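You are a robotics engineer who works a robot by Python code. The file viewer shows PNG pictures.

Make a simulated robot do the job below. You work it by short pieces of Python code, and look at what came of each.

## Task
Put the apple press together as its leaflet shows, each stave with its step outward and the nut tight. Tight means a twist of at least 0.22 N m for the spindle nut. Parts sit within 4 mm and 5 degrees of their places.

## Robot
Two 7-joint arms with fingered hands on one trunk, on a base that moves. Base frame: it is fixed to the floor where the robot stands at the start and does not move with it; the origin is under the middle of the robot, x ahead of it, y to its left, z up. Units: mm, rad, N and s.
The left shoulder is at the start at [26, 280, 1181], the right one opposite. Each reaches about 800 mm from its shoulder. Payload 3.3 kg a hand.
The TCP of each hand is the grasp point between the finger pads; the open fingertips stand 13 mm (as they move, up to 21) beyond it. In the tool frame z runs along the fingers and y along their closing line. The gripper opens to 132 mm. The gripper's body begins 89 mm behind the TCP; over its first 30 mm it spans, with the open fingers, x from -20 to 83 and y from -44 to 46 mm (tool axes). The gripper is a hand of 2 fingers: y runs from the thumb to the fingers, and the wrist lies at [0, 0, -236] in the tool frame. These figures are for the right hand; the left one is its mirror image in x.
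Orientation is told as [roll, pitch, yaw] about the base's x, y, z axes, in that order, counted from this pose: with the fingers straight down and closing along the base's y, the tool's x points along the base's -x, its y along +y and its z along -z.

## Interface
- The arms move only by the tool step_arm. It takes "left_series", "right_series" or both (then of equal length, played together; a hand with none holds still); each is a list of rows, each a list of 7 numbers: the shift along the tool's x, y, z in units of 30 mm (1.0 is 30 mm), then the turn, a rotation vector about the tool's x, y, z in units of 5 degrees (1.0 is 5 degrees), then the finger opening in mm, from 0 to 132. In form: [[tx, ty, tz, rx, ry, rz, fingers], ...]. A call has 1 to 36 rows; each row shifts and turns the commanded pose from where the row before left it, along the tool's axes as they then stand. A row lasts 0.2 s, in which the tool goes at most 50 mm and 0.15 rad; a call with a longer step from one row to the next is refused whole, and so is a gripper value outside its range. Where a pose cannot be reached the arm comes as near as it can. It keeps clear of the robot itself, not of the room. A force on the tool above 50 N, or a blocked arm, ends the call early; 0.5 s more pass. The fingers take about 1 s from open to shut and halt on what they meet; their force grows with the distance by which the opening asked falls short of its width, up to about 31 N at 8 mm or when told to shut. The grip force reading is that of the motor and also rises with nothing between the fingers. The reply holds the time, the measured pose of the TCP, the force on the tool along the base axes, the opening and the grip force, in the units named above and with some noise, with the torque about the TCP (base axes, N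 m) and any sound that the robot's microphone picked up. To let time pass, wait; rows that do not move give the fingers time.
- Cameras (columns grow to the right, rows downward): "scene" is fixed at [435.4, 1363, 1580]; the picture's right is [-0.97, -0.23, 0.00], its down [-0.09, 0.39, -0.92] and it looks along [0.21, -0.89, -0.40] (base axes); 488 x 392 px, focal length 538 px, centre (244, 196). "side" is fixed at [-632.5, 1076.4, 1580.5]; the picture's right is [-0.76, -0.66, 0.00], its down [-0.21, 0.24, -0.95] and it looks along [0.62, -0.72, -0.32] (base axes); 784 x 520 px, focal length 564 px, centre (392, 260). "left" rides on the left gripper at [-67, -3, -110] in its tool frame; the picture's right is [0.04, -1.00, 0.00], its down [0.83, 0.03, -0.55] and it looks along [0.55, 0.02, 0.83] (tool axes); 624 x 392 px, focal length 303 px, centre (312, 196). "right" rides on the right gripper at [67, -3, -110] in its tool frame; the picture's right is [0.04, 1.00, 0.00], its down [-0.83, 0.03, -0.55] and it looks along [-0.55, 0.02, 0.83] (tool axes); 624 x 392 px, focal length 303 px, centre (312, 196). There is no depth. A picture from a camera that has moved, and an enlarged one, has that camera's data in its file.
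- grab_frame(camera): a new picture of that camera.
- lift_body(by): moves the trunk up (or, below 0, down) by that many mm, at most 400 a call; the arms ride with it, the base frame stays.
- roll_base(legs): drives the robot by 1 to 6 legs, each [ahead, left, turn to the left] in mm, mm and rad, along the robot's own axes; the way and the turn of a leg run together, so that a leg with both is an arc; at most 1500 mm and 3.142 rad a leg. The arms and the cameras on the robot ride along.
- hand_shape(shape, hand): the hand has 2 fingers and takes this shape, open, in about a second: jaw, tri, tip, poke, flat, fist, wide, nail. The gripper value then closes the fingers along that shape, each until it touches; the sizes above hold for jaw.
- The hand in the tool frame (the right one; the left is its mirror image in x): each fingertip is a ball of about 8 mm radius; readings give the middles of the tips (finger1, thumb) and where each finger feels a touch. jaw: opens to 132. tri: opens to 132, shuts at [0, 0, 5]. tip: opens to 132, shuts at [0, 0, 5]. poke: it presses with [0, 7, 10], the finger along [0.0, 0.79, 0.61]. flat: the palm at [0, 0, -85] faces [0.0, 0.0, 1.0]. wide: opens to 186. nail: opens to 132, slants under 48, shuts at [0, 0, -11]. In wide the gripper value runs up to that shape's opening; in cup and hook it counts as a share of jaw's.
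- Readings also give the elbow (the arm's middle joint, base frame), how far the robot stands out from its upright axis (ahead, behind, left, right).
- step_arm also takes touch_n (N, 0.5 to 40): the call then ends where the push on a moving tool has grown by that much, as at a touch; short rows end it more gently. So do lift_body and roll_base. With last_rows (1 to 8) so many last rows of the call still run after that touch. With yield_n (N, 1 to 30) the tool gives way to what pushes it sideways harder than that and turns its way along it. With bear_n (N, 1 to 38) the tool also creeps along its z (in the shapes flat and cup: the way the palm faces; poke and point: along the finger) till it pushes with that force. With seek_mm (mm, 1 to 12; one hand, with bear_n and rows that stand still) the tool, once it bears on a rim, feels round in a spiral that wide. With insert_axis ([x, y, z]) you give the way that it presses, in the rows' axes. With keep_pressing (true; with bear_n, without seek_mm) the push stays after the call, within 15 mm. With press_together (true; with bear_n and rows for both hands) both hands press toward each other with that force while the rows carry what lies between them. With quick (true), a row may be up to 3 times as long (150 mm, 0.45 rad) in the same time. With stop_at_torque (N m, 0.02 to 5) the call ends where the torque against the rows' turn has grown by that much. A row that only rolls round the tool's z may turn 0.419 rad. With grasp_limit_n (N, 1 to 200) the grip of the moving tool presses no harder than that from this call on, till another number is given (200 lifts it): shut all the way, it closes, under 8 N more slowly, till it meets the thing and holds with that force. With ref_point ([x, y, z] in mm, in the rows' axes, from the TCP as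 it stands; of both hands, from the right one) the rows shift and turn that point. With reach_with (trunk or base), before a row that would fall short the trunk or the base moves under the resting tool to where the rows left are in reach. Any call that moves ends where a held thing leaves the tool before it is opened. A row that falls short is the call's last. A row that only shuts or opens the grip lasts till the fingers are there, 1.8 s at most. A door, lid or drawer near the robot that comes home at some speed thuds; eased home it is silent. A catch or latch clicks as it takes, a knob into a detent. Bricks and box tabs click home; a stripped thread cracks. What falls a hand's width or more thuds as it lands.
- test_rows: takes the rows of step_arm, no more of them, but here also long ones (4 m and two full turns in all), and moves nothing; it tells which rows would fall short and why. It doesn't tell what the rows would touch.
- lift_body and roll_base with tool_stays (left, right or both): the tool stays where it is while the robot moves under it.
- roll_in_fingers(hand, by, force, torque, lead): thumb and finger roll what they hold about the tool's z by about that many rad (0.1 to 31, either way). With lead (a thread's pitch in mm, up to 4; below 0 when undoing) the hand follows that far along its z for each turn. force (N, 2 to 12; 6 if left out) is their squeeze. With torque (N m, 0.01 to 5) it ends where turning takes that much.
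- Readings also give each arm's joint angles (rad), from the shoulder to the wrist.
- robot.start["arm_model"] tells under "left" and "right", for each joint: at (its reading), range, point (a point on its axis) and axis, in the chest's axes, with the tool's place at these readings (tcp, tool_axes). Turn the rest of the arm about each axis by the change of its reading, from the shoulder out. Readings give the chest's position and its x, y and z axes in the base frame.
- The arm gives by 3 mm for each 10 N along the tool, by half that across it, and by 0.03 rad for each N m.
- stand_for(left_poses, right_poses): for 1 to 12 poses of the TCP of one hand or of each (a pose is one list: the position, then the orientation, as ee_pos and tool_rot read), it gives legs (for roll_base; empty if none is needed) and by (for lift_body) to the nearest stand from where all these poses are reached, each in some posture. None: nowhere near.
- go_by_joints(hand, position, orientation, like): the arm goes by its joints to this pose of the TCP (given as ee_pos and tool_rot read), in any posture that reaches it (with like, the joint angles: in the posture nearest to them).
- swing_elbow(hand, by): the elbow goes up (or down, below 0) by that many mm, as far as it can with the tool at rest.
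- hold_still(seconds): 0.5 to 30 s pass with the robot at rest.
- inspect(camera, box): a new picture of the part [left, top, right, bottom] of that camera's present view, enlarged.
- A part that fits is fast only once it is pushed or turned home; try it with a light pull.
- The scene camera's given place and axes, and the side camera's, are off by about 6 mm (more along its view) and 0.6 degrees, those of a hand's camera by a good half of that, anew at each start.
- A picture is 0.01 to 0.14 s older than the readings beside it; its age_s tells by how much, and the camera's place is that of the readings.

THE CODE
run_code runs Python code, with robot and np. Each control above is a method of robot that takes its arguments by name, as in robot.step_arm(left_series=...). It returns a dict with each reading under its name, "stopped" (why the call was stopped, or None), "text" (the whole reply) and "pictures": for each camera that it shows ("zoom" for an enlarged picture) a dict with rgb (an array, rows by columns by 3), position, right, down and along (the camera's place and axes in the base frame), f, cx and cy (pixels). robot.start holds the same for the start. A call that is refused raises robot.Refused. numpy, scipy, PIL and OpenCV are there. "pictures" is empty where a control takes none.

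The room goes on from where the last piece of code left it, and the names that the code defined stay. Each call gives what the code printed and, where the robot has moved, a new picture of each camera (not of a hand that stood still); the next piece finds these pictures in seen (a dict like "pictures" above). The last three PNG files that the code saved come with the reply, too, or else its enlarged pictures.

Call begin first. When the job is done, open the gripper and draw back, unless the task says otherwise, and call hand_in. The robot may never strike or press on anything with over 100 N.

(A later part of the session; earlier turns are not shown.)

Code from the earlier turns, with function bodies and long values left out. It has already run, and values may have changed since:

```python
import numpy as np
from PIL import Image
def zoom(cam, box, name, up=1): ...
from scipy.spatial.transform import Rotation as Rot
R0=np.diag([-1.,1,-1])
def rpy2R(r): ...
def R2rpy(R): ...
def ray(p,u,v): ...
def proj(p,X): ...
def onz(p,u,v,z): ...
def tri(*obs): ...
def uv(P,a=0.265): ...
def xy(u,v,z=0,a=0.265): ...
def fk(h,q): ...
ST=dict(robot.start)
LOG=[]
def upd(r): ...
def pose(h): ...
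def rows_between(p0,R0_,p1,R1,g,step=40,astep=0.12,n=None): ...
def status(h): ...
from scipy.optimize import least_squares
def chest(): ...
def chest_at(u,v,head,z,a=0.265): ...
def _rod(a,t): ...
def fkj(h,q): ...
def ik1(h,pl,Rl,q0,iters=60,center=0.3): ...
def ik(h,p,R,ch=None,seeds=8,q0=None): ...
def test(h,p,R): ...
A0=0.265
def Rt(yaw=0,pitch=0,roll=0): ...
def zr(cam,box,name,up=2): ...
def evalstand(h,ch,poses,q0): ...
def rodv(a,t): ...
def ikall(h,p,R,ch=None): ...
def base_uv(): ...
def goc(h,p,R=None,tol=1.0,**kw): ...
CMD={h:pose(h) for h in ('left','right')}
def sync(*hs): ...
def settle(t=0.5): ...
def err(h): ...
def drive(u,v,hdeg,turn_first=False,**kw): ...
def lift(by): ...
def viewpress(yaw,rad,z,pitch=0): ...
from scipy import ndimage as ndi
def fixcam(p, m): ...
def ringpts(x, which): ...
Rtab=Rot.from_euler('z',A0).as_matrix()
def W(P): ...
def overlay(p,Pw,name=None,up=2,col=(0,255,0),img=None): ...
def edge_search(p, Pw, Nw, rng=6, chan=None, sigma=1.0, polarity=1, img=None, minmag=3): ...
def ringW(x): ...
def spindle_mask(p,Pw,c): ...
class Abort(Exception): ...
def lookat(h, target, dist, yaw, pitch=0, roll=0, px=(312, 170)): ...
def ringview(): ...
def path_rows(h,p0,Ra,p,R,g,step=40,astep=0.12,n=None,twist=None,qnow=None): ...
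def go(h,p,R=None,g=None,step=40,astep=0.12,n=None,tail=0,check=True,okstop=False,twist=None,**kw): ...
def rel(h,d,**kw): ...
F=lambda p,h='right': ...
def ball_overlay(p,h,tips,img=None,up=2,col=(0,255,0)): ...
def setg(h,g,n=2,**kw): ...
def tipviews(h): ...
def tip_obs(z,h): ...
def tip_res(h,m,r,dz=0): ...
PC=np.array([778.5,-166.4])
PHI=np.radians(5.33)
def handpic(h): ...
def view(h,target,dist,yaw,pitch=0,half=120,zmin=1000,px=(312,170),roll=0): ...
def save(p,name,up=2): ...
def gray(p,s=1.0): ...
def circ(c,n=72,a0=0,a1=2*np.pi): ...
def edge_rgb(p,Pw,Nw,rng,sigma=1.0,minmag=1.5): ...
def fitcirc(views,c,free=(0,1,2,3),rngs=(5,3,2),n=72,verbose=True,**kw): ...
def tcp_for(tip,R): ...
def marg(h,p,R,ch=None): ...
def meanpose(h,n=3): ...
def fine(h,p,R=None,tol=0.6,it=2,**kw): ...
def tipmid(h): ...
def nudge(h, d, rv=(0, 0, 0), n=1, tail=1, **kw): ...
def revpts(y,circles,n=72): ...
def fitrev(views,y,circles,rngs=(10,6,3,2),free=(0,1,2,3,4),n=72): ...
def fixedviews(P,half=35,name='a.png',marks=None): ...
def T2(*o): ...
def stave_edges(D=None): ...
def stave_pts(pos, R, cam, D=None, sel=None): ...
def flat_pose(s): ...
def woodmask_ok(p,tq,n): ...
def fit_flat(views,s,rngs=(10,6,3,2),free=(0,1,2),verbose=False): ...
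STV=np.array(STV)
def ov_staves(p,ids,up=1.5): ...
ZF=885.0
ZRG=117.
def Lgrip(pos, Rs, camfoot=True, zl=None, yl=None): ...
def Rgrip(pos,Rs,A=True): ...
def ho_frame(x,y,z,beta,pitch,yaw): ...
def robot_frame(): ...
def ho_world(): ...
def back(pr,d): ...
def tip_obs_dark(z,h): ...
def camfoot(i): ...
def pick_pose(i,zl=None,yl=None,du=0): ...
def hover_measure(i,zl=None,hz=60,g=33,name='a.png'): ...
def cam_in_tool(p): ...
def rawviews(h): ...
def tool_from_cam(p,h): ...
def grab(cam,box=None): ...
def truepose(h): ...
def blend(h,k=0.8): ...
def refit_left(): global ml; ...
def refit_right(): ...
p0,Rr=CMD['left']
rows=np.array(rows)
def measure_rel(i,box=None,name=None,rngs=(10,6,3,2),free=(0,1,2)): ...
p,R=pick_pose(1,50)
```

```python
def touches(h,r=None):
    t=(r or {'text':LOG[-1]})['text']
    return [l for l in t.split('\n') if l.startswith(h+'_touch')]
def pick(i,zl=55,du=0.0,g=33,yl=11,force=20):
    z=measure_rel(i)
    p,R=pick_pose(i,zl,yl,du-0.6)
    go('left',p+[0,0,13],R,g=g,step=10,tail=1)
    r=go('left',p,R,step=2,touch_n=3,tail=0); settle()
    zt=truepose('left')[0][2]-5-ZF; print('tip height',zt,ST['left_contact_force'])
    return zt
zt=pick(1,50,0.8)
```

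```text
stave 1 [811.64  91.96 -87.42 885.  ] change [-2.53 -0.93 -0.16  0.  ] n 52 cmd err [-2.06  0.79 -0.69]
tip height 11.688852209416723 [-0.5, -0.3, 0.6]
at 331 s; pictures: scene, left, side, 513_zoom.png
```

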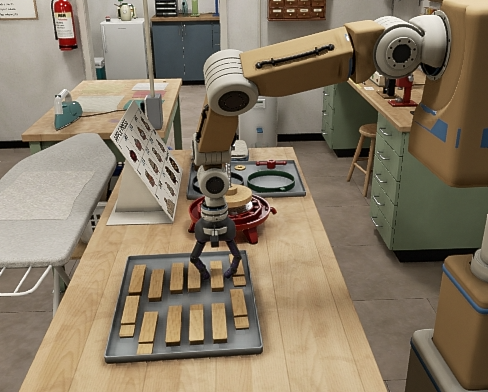

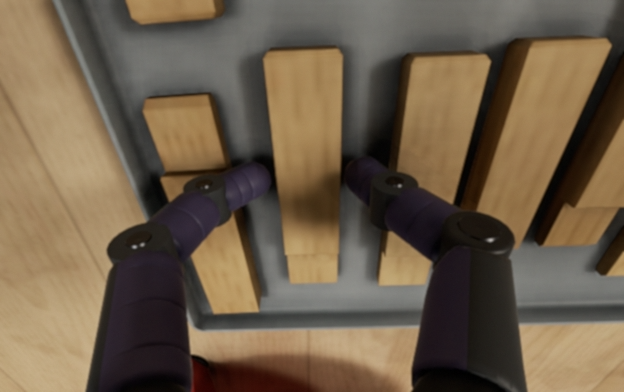

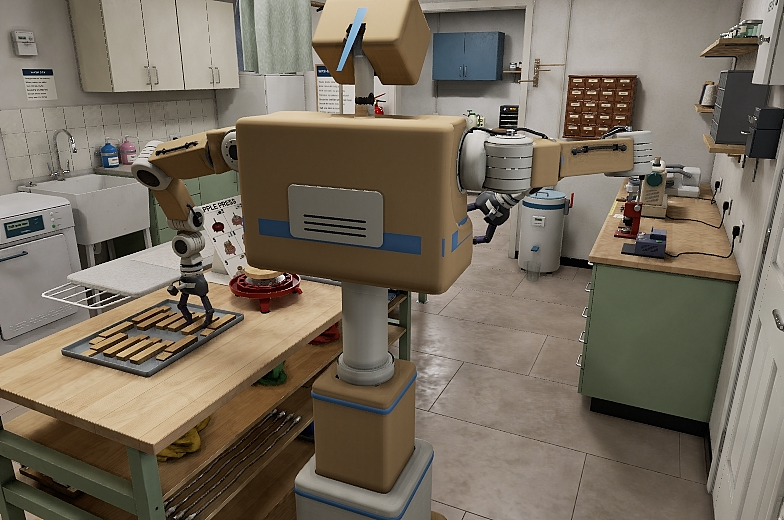

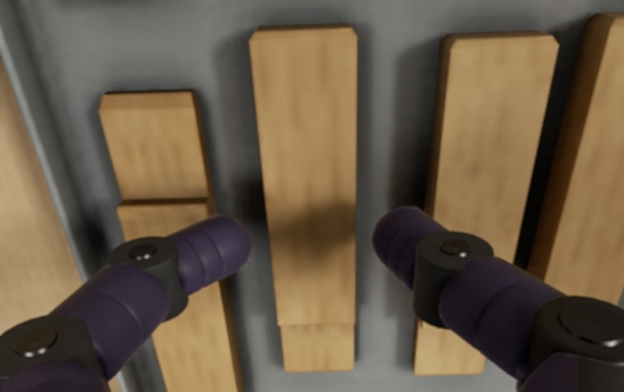

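```python
def close(h,force=20,maxn=4):
    r=setg(h,0,3,grasp_limit_n=force)
    for k in range(maxn):
        if ST[h+'_gripper_force']>force*0.85: break
        r=setg(h,0,2)
    print(h,'closed w',ST[h+'_width'],'gf',ST[h+'_gripper_force'],touches(h,r),'F',ST[h+'_contact_force']); return r
setg('left',30,1)
r=go('left',CMD['left'][0]+[0,0,-2],step=1,touch_n=3); print(truepose('left')[0][2]-5-ZF)
close('left',20)
rel('left',[0,0,60],step=10); settle(0.7); status('left')
def fit6(views,pos,Rs,rngs=(10,6,3,2),prior=None,occl=None,verbose=True):
    # 6-dof stave fit; prior sigmas in the stave frame (3 mm, 3 deg) about its middle
    piv=np.array([0,7,64.]); y=np.zeros(6); sig=np.array(prior if prior is not None else [5,5,5,5,5,5.])
    def P(y):
        R=Rs@Rot.from_rotvec(np.radians(y[3:])).as_matrix(); return pos+Rs@(piv+y[:3])-R@piv,R
    for rng in rngs:
        obs=[]
        for p in views:
            Pw,Nw,idx=stave_pts(*P(y),p); tq,n,ok=edge_rgb(p,Pw,Nw,rng,minmag=2); ok&=woodmask_ok(p,tq,n)
            if occl is not None: ok&=occl(p,Pw,tq,n)
            obs.append((p,tq,n,ok,idx))
        def f(y):
            ps=P(y); return np.r_[np.concatenate([np.einsum('ij,ij->i',proj(p,stave_pts(*ps,p,sel=idx)[0])-tq,n)[ok] for p,tq,n,ok,idx in obs]),y/sig]
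        r=least_squares(f,y,loss='cauchy',f_scale=max(0.8,rng/3)); y=r.x
    if verbose: print('fit6 d',y,'n',len(r.fun)-6,'med',np.median(np.abs(r.fun)).round(2))
    return P(y)+(obs,)
def nofinger(p,Pw,tq,n):
    g=gray(p,1.0); dark=(g[...,2]>g[...,0]*0.85)&(g.sum(2)<230)
    dark=ndi.binary_dilation(ndi.binary_opening(dark,iterations=5),iterations=5)
    return ndi.map_coordinates(dark.astype(float),[tq[:,1],tq[:,0]],order=0,cval=1)<0.5
def stave_from_L(tp,tR,cf,zl,yl=10):
    Y=-tR[:,2];Z=tR[:,0]*(1 if cf else -1);Rs=np.c_[np.cross(Y,Z),Y,Z]
    return tp+tR@[0,-0.6,5]-Rs@[0,yl,zl],Rs
def inhandL(cf,zl,name='a.png'):
    z=F(grab('left',[110,20,510,310]),'left'); tp,tR=z['tool']
    pos,Rs,ob=fit6([z],*stave_from_L(tp,tR,cf,zl),prior=[1,1.5,5,6,3,4],occl=nofinger)
    if name: overlay(z,stave_pts(pos,Rs,z)[0],name)
    return tR.T@(pos-tp),tR.T@Rs
HL=inhandL(True,50); print(HL)
```

```text
9.809261050865643
left closed w 23.7 gf 20.0 ['left_touch: [[0.2, 15.3, 4.8], [0.8, -13.0, 3.3]]'] F [0.6, 1.4, 0.4]
left pos [755.1 314.1 957.7] rot [-0.001, -0.002, 1.883] F [-0.8, 1.4, -0.4] M [0.0, 0.01, 0.0] w 23.7 gf 19.6 q [ 0.06  1.64 -0.99  1.64 -0.63  0.02  0.02]
fit6 d [-1.72 -1.19 -1.71  0.11  0.1   4.24] n 35 med 0.3
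(array([-51.72,   0.72,  16.05]), array([[-0.  ,  0.  ,  1.  ],
       [-1.  ,  0.07, -0.  ],
       [-0.07, -1.  ,  0.  ]]))
at 336 s; pictures: scene, left, side, a.png
```

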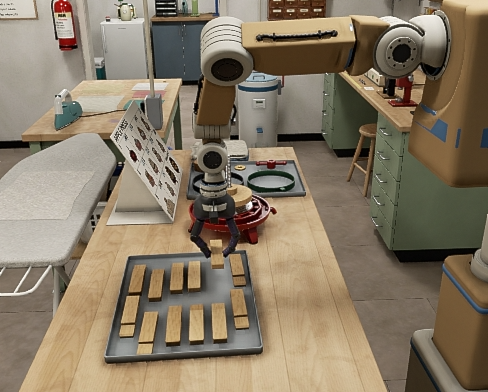

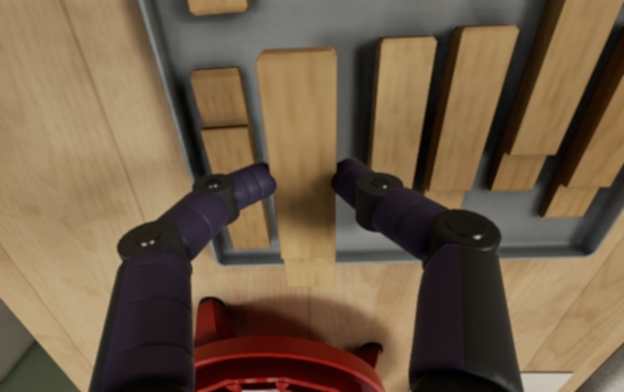

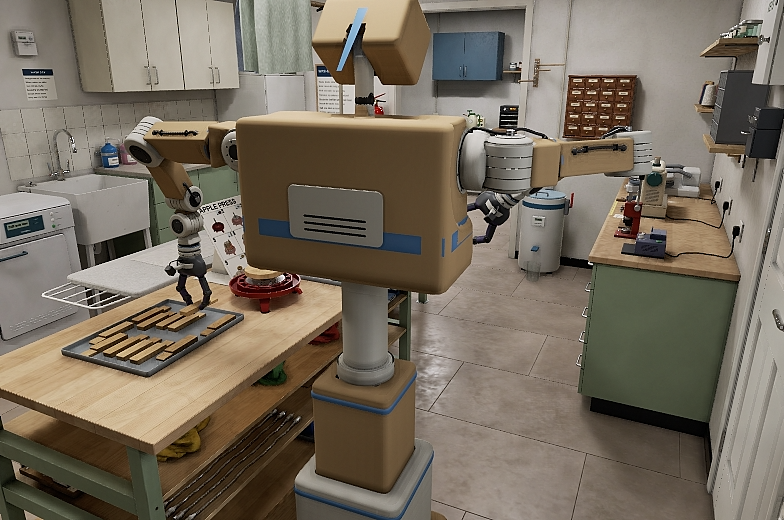

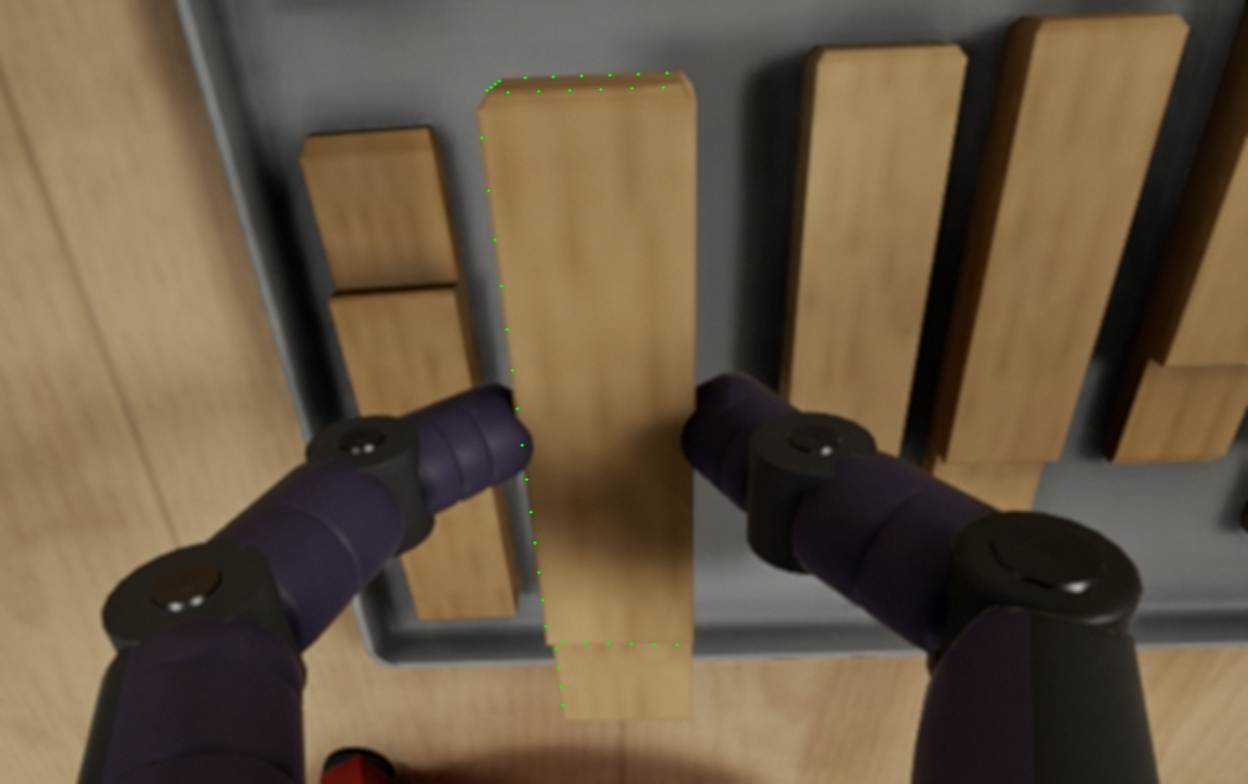

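```python
def stave_pts(pos,R,cam,D=None,sel=None):
    P=[];N=[];Tn=[];idx=[]
    for i,(pts,t,n1,n2,tag) in enumerate(stave_edges(D)):
        Pw=pos+pts@R.T
        if sel is None:
            v=np.array(cam['position'])-Pw.mean(0); v/=np.linalg.norm(v); a,b=v@(R@n1),v@(R@n2)
            if max(a,b)<0.1: continue
        elif i not in sel: continue
        idx.append(i);P.append(Pw);N.append(np.tile(R@(n1+n2),(len(pts),1)));Tn.append(np.tile(R@t,(len(pts),1)))
    return np.vstack(P),(np.vstack(N),np.vstack(Tn)),idx
HL=inhandL(True,50,None); print(HL)
def tool_for(H,pos,Rs):
    R=Rs@H[1].T; return pos-R@H[0],R
def to_handover(H):
    p=CMD['left'][0].copy(); p[2]=1080; go('left',p,step=30)
    go('left',*tool_for(H,*ho_world()),step=35,astep=0.1)
to_handover(HL); status('left')
drive(200,130,0,turn_first=False)
status('left');status('right')
```

```text
fit6 d [-1.72 -0.95 -1.73  0.25  0.18  2.73] n 55 med 0.32
(array([-51.76,   0.99,  15.67]), array([[-0.  ,  0.  ,  1.  ],
       [-1.  ,  0.05, -0.  ],
       [-0.05, -1.  ,  0.  ]]))
left pos [ 295.2 -114.4 1062.5] rot [-0.211, 0.77, 0.135] F [0.2, 0.0, -0.9] M [0.01, 0.05, 0.02] w 22.8 gf 19.9 q [ 0.93  0.46 -1.09  1.49 -1.01 -0.07 -0.98]
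base [203.3  130.2    0.23]
left pos [ 555.8  320.3 1062.5] rot [-0.21, 0.773, 1.658] F [-0.4, -0.3, -0.4] M [0.01, 0.0, 0.01] w 22.6 gf 20.7 q [ 0.93  0.46 -1.09  1.49 -1.01 -0.08 -0.98]
right pos [ 568.4  188.1 1181.4] rot [0.787, -0.171, 0.277] F [0.8, 0.4, 0.5] M [0.03, -0.03, -0.03] w 39.7 gf 0.0 q [ 1.61  0.84 -1.76  1.97 -0.63  0.17  1.1 ]
at 348 s; pictures: scene, right, left, side, 528_zoom.png
```

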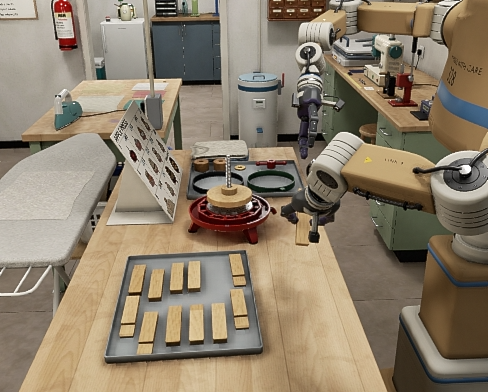

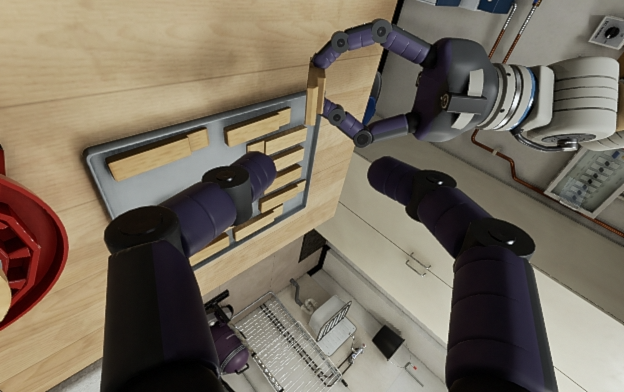

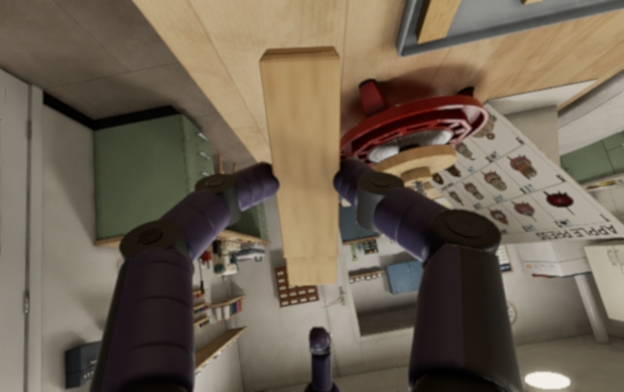

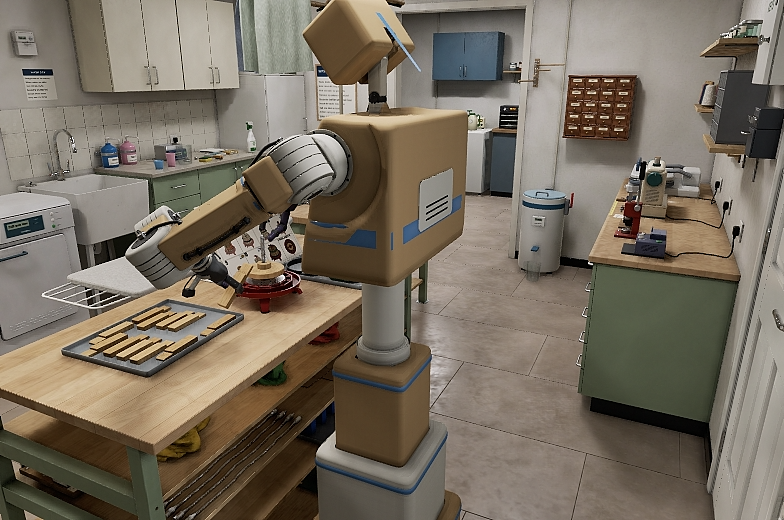

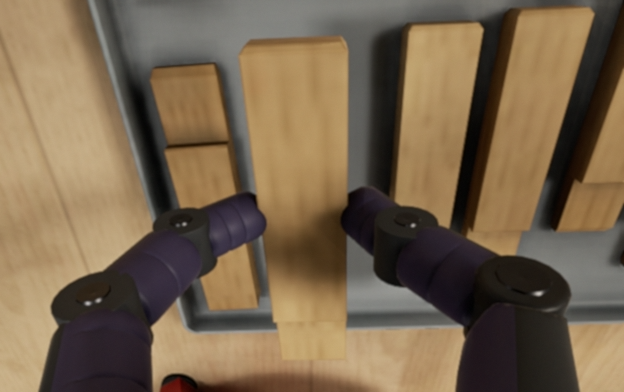

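```python
print(touches('left'),ST['left_fingertips'])
H2=inhandL(True,50); print(H2)
pr=F(grab('right',[260,10,400,150])); tp,tR=grab('left')['tool']
overlay(pr,stave_pts(tp+tR@H2[0],tR@H2[1],pr)[0],'b.png')
```

```text
['left_touch: [[0.2, 14.7, 5.0], [0.7, -13.3, 5.4]]'] [[0.4, 19.3, 4.8], [0.4, -18.8, 4.9]]
fit6 d [-1.   -1.17 -1.86  1.66  0.34 -3.23] n 47 med 0.47
(array([-52.03,   1.13,  14.29]), array([[-0.01,  0.03,  1.  ],
       [-1.  , -0.06, -0.01],
       [ 0.06, -1.  ,  0.03]]))
at 348 s; pictures: a.png, b.png
```

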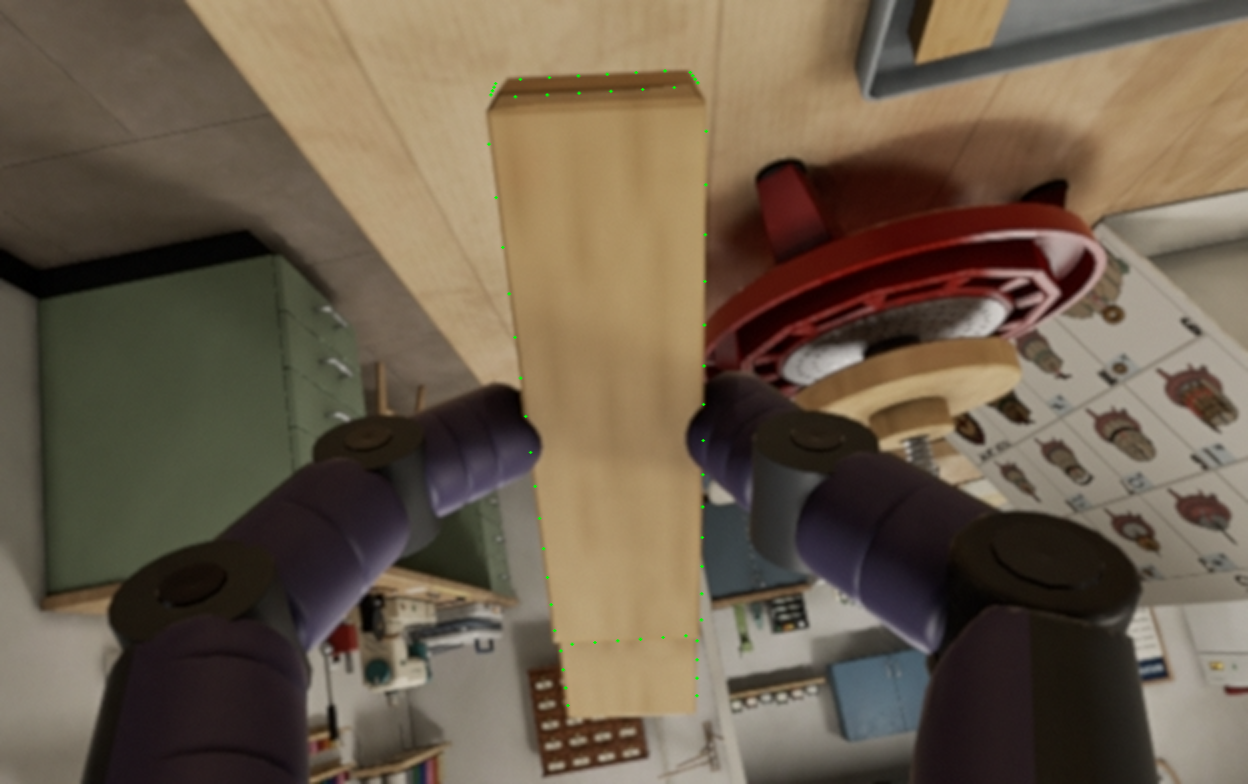

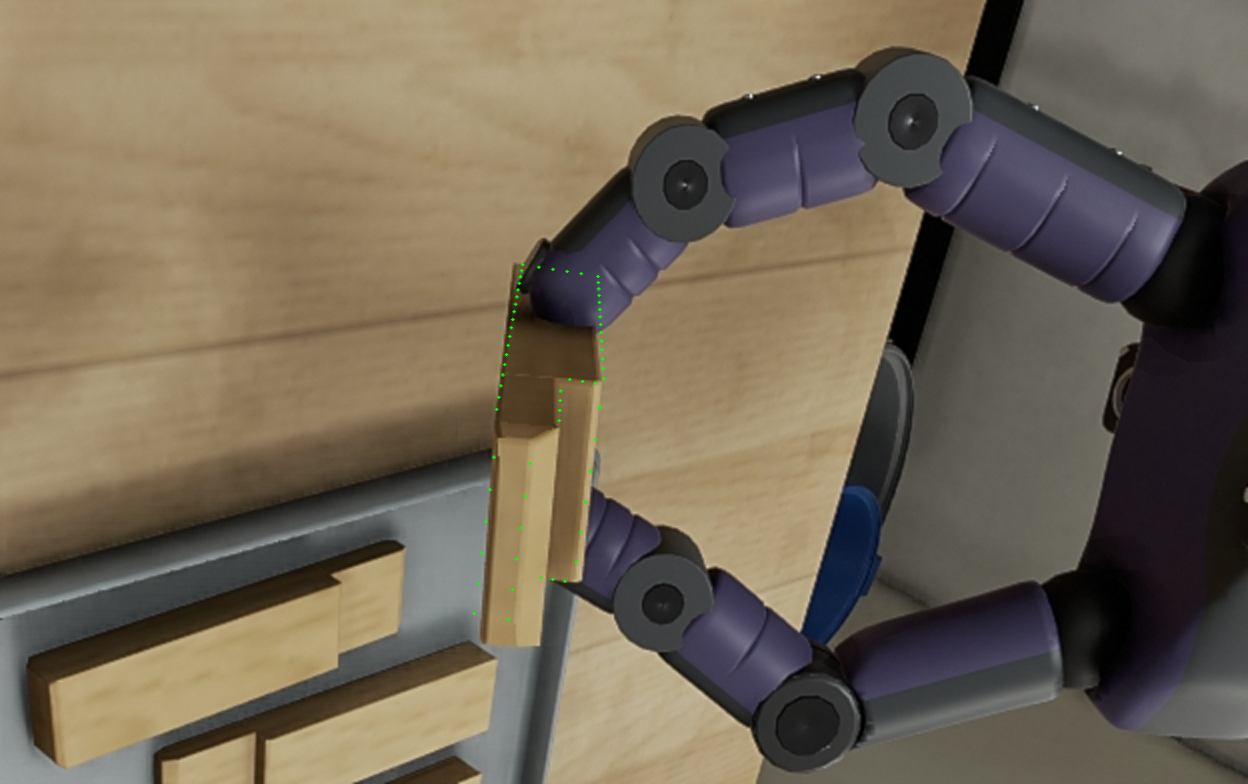

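```python
RP=73.0; ZB=924.5
def pocket_frame(k,zfoot):
    a=PHI+k*np.pi/6; Y=np.array([np.cos(a),np.sin(a),0]);Z=np.array([0,0,1.]);Rs=Rtab@np.c_[np.cross(Y,Z),Y,Z]
    return W(np.r_[PC,zfoot]+Y*(RP-7)),Rs
PHI=np.radians(5.4)
for (u0,v0,hd) in ((195,-75,45),(195,0,45),(195,-100,60),(195,-30,60),(195,-150,75),(200,50,30)):
    out=[]
    for k in range(12):
        ms=[marg('right',*Rgrip(*pocket_frame(k,zf),True),chest_at(u0,v0,A0+np.radians(hd),1427)) for zf in (925,1070)]
        out.append('%s/%s(%s)'%(ms[0][0],ms[1][0],None if ms[0][1] is None else round(ms[0][1][6],1)))
    print(u0,v0,hd,' '.join(out))
```

```text
195 -75 45 0.41/0.44(-2.3) 0.41/0.41(-2.8) 0.38/0.37(3.0) 0.36/0.29(1.3) 0.36/0.28(0.9) 0.36/0.34(0.4) 0.32/0.37(-0.1) 0.4/0.4(-0.2) 0.45/0.47(-0.7) 0.46/0.53(-1.2) 0.44/0.52(-1.5) 0.43/0.48(-1.9)
195 0 45 0.44/0.5(-2.5) 0.44/0.48(-3.0) 0.44/0.47(2.8) 0.41/0.4(2.2) 0.37/0.38(1.5) 0.4/0.36(0.8) 0.46/0.32(-0.3) 0.53/0.38(-1.0) 0.65/0.52(-1.6) 0.55/0.63(-2.2) 0.46/0.59(-1.7) 0.44/0.53(-2.1)
195 -100 60 0.47/0.59(-2.6) 0.46/0.55(-3.0) 0.46/0.53(2.8) 0.45/0.45(2.2) 0.43/0.36(1.6) 0.38/0.22(0.5) 0.32/0.15(-0.1) 0.36/0.19(-0.8) 0.47/0.32(-1.4) 0.62/0.48(-2.0) 0.7/0.64(-2.5) 0.61/0.63(-3.1)
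195 -30 60 0.71/0.64(2.6) 0.65/0.64(2.2) 0.62/0.6(1.8) 0.58/0.44(1.4) 0.44/0.28(1.3) 0.33/0.16(0.3) 0.31/0.14(-0.4) 0.38/0.22(-1.0) 0.52/0.37(-1.7) 0.63/0.53(-2.2) 0.69/0.6(-2.7) 0.71/0.63(3.1)
195 -150 75 0.7/0.62(2.8) 0.71/0.63(2.4) 0.68/0.55(2.0) 0.54/0.4(1.5) 0.4/0.24(1.1) 0.27/0.09(0.5) 0.22/0.04(-0.1) 0.27/0.09(-0.8) 0.39/0.22(-1.5) 0.53/0.39(-1.5) 0.58/0.54(-1.9) 0.66/0.59(-3.1)
200 50 30 0.36/0.33(-2.3) 0.36/0.34(-2.8) 0.4/0.36(2.9) 0.38/0.29(1.1) 0.36/0.25(0.6) 0.36/0.31(0.1) 0.35/0.36(-0.5) 0.43/0.41(-0.3) 0.44/0.49(-0.8) 0.44/0.48(-1.2) 0.4/0.43(-1.5) 0.36/0.36(-1.9)
at 348 s; pictures: none, as the robot has not moved
```

```python
def stave_L_world(H):
    tp,tR=truepose('left'); return tp+tR@H[0],tR@H[1]
def boxfor(f,P,pad=12,minh=35):
    q=proj(f,P); c=(q.min(0)+q.max(0))/2; d=(q.max(0)-q.min(0))/2+pad; s=max(d[1],d[0]/1.6,minh)
    c=np.clip(c,[s*1.6,s],[624-s*1.6,392-s]); return [max(0,c[0]-s*1.6),max(0,c[1]-s),min(624,c[0]+s*1.6),min(392,c[1]+s)]
def corners(pos,Rs): return pos+np.array([[x,y,z] for x in (-14,14) for y in (0,14) for z in (0,130)])@Rs.T
def approachR(H,A=True,name='a.png'):
    pos,Rs=stave_L_world(H)
    blend('right'); go('right',*back(Rgrip(pos,Rs,A),110),g=30,astep=0.14)
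    go('right',*back(Rgrip(pos,Rs,A),38),step=20); settle(0.7)
    f=F(grab('right')); z=F(grab('right',boxfor(f,corners(pos,Rs))))
    pos2,Rs2,ob=fit6([z],pos,Rs,rngs=(16,10,5,3),prior=[2,2,2,1.5,1,3],occl=nofinger)
    overlay(z,stave_pts(pos2,Rs2,z)[0],name); CMD['right']=z['tool']
    return pos2,Rs2
SW=approachR(H2,True)
```

```text
fit6 d [-0.94  0.05  2.55 -0.38  1.4   3.68] n 40 med 0.74
at 351 s; pictures: scene, right, side, a.png
```

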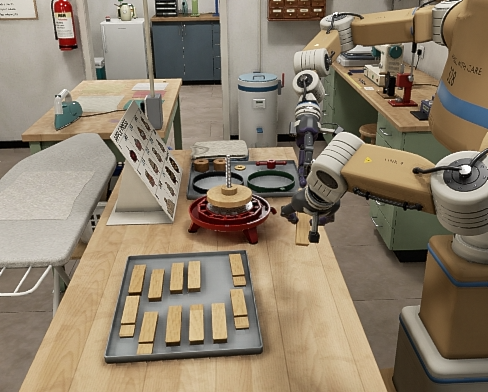

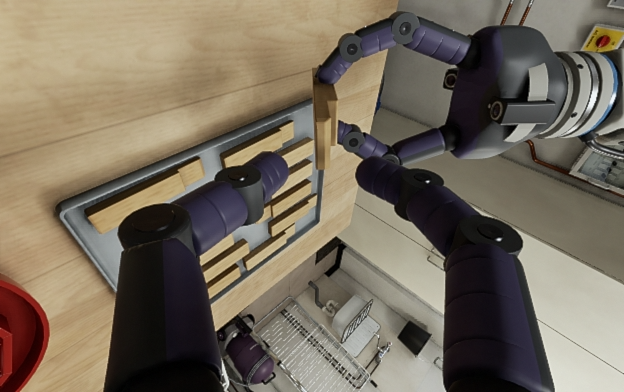

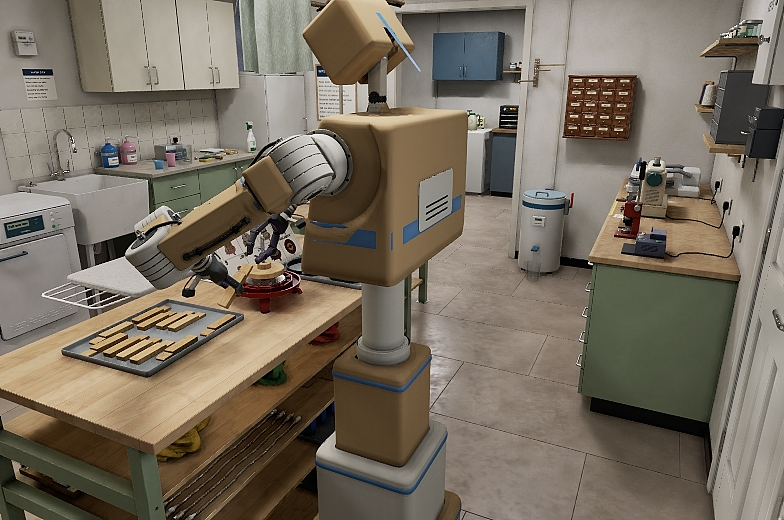

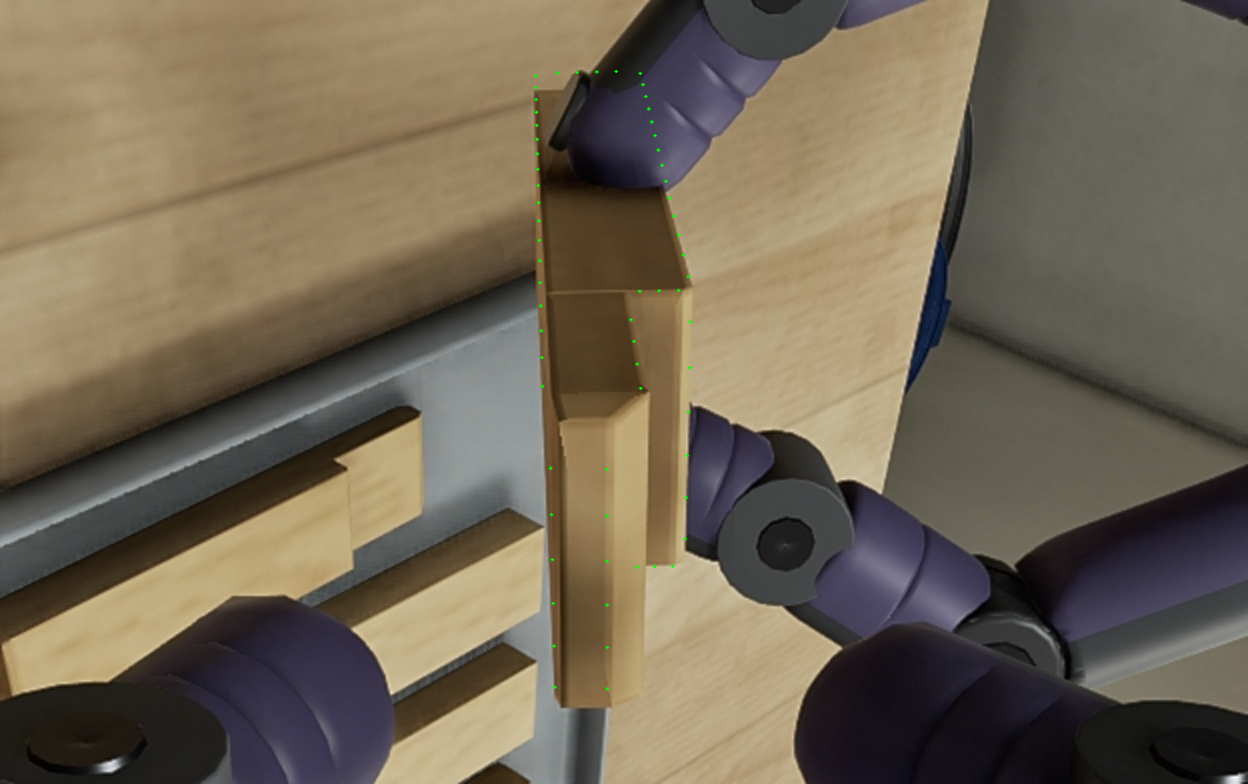

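```python
pos,Rs=stave_L_world(H2)
def measureR(pos,Rs,prior,name='a.png',rngs=(16,10,5,3)):
    f=F(grab('right')); z=F(grab('right',boxfor(f,corners(pos,Rs))))
    pos2,Rs2,ob=fit6([z],pos,Rs,rngs=rngs,prior=prior,occl=nofinger)
    if name: overlay(z,stave_pts(pos2,Rs2,z)[0],name)
    CMD['right']=z['tool']; return pos2,Rs2,z
pos,Rs,z=measureR(pos,Rs,[1.5,2,1.0,1.5,0.2,3],None)
p,R=Rgrip(pos,Rs,True); p=p+R[:,1]*0.5
r=go('right',p,R,step=5,touch_n=4,g=24); settle()
z=F(grab('right',[220,40,420,230])); save(z,'a.png')
close('right',20); status('left'); status('right')
z=F(grab('right',[220,40,420,230])); save(z,'b.png')
```

```text
fit6 d [-0.15 -0.06  2.24 -0.27  0.12  3.45] n 44 med 0.57
right closed w 3.2 gf 20.1 ['right_touch: [[0.1, 4.1, 5.5], [-0.2, -4.2, 4.6]]'] F [-1.3, 1.2, 0.3]
left pos [ 556.5  321.5 1062. ] rot [-0.212, 0.773, 1.658] F [0.3, -1.5, -0.3] M [0.02, 0.03, 0.0] w 22.6 gf 19.6 q [ 0.93  0.46 -1.09  1.49 -1.01 -0.08 -0.98]
right pos [ 561.9  261.3 1101.8] rot [0.81, -0.146, 0.239] F [-1.3, 1.2, 0.3] M [0.05, 0.01, 0.02] w 3.2 gf 20.1 q [ 1.38  0.58 -1.78  1.75 -0.5   0.03  1.05]
at 355 s; pictures: scene, right, side, a.png, b.png
```

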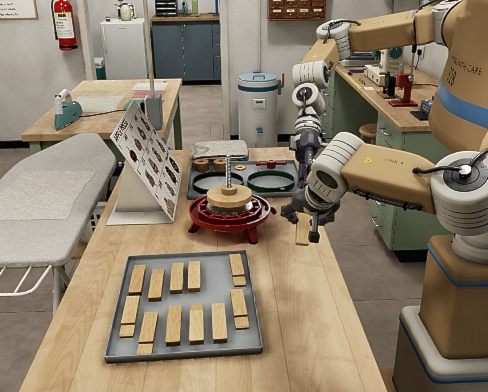

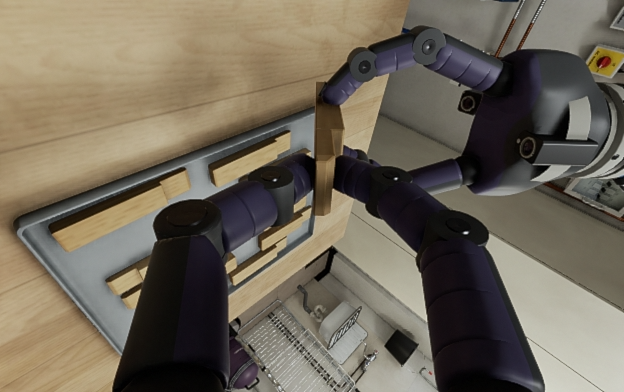

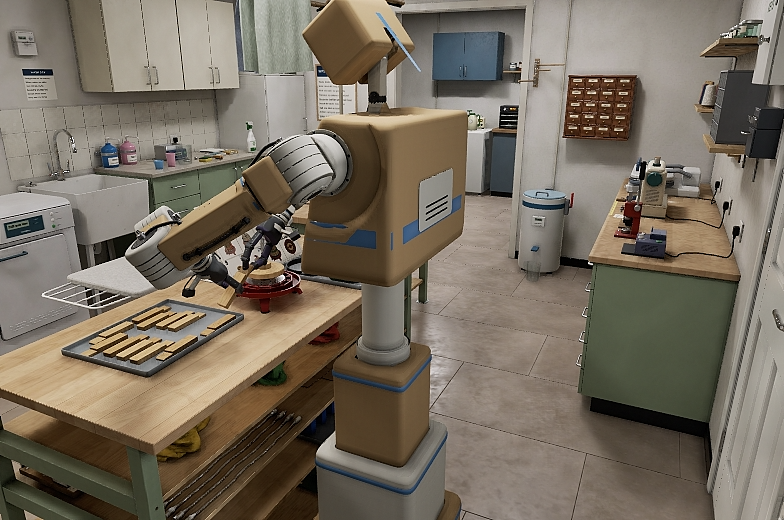

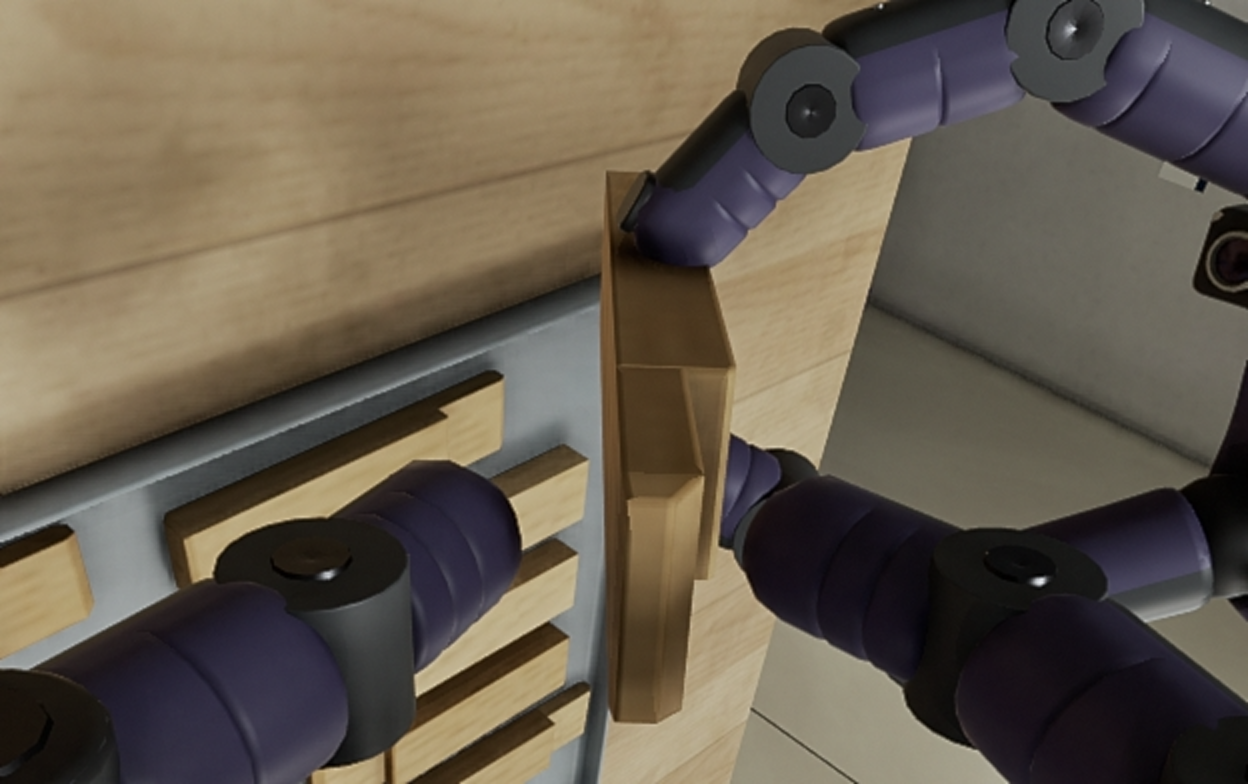

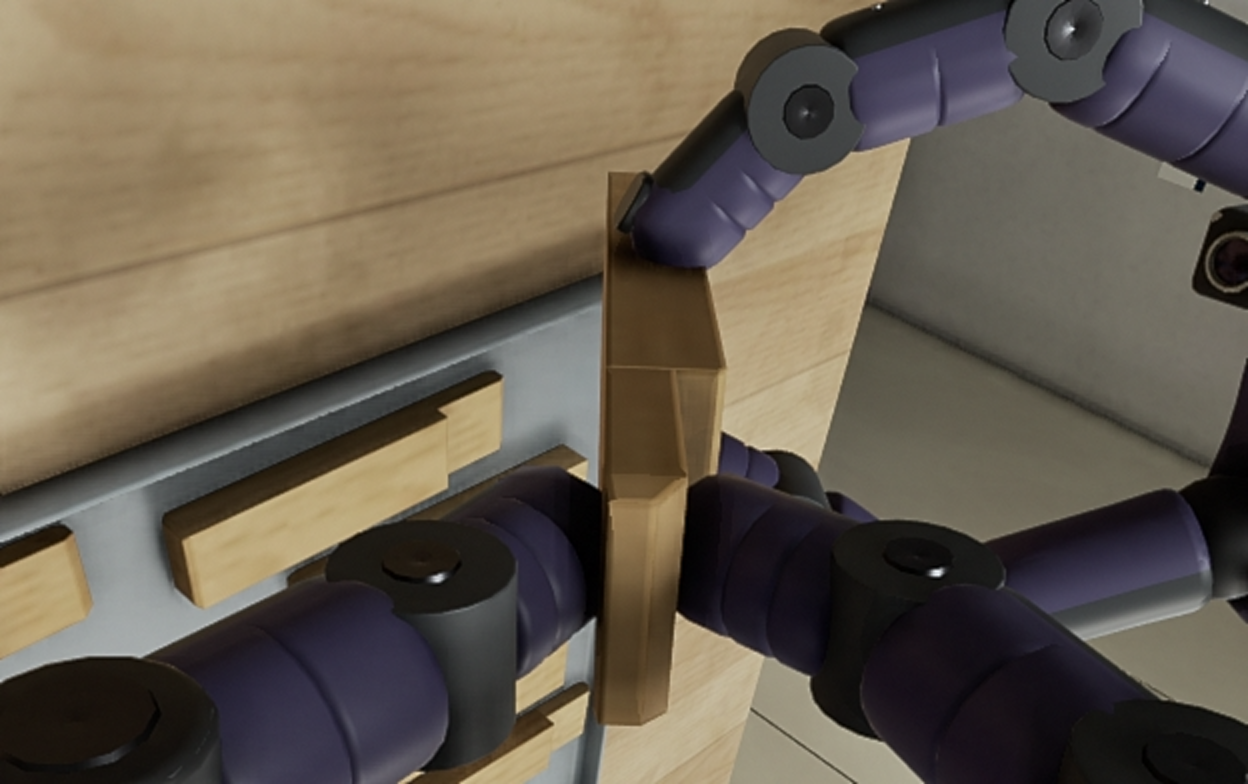

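```python
def stave_from_R(tp,tR,A):
    Z=-tR[:,2];Y=tR[:,1]*(1 if A else -1);Rs=np.c_[np.cross(Y,Z),Y,Z]
    return tp+tR@[0,0,5]-Rs@[0,4,ZRG],Rs
def inhandR(A,H=None,name='a.png',prior=[3,1,3,3,4,3]):
    z=F(grab('right',[212,70,432,230])); tp,tR=z['tool']
    pos,Rs=stave_from_R(tp,tR,A) if H is None else (tp+tR@H[0],tR@H[1])
    pos,Rs,ob=fit6([z],pos,Rs,rngs=(14,9,5,3,2),prior=prior,occl=nofinger)
    if name: overlay(z,stave_pts(pos,Rs,z)[0],name)
    H=(tR.T@(pos-tp),tR.T@Rs); s=1 if A else -1
    print('foot in tool',H[0]+H[1]@[0,7,0],'top',H[0]+H[1]@[0,4,117],'rot',np.degrees(Rot.from_matrix(H[1]@stave_from_R(np.zeros(3),np.eye(3),A)[1].T).as_rotvec()))
    return H
setg('left',60,2,grasp_limit_n=20); settle()
go('left',*back(CMD['left'],110),step=20)
HR=inhandR(True,name='a.png')
o,C=robot_frame()
go('right',o+C@[410,-150,1180],C@R0,step=25,astep=0.08); settle(0.7); status('right')
HR=inhandR(True,name='b.png')
```

```text
fit6 d [ 0.91 -1.97  0.01 -1.44  0.15 -2.9 ] n 46 med 0.21
foot in tool [ -0.71  -0.57 121.97] top [-0.93 -0.63  4.94] rot [1.44 0.15 2.9 ]
right pos [ 594.5  145.  1181.1] rot [-0.005, 0.007, 0.269] F [-0.1, -0.3, -0.6] M [0.01, 0.03, -0.02] w 3.2 gf 19.7 q [ 1.98  0.21 -1.98  1.58 -1.25  0.4   1.36]
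fit6 d [-3.62 -2.26 14.63 -1.2  -1.01  3.33] n 40 med 0.39
foot in tool [  2.46  -0.57 107.35] top [ 4.41 -1.18 -9.67] rot [ 1.2  -1.01 -3.33]
at 363 s; pictures: scene, right, left, side, a.png, b.png
```

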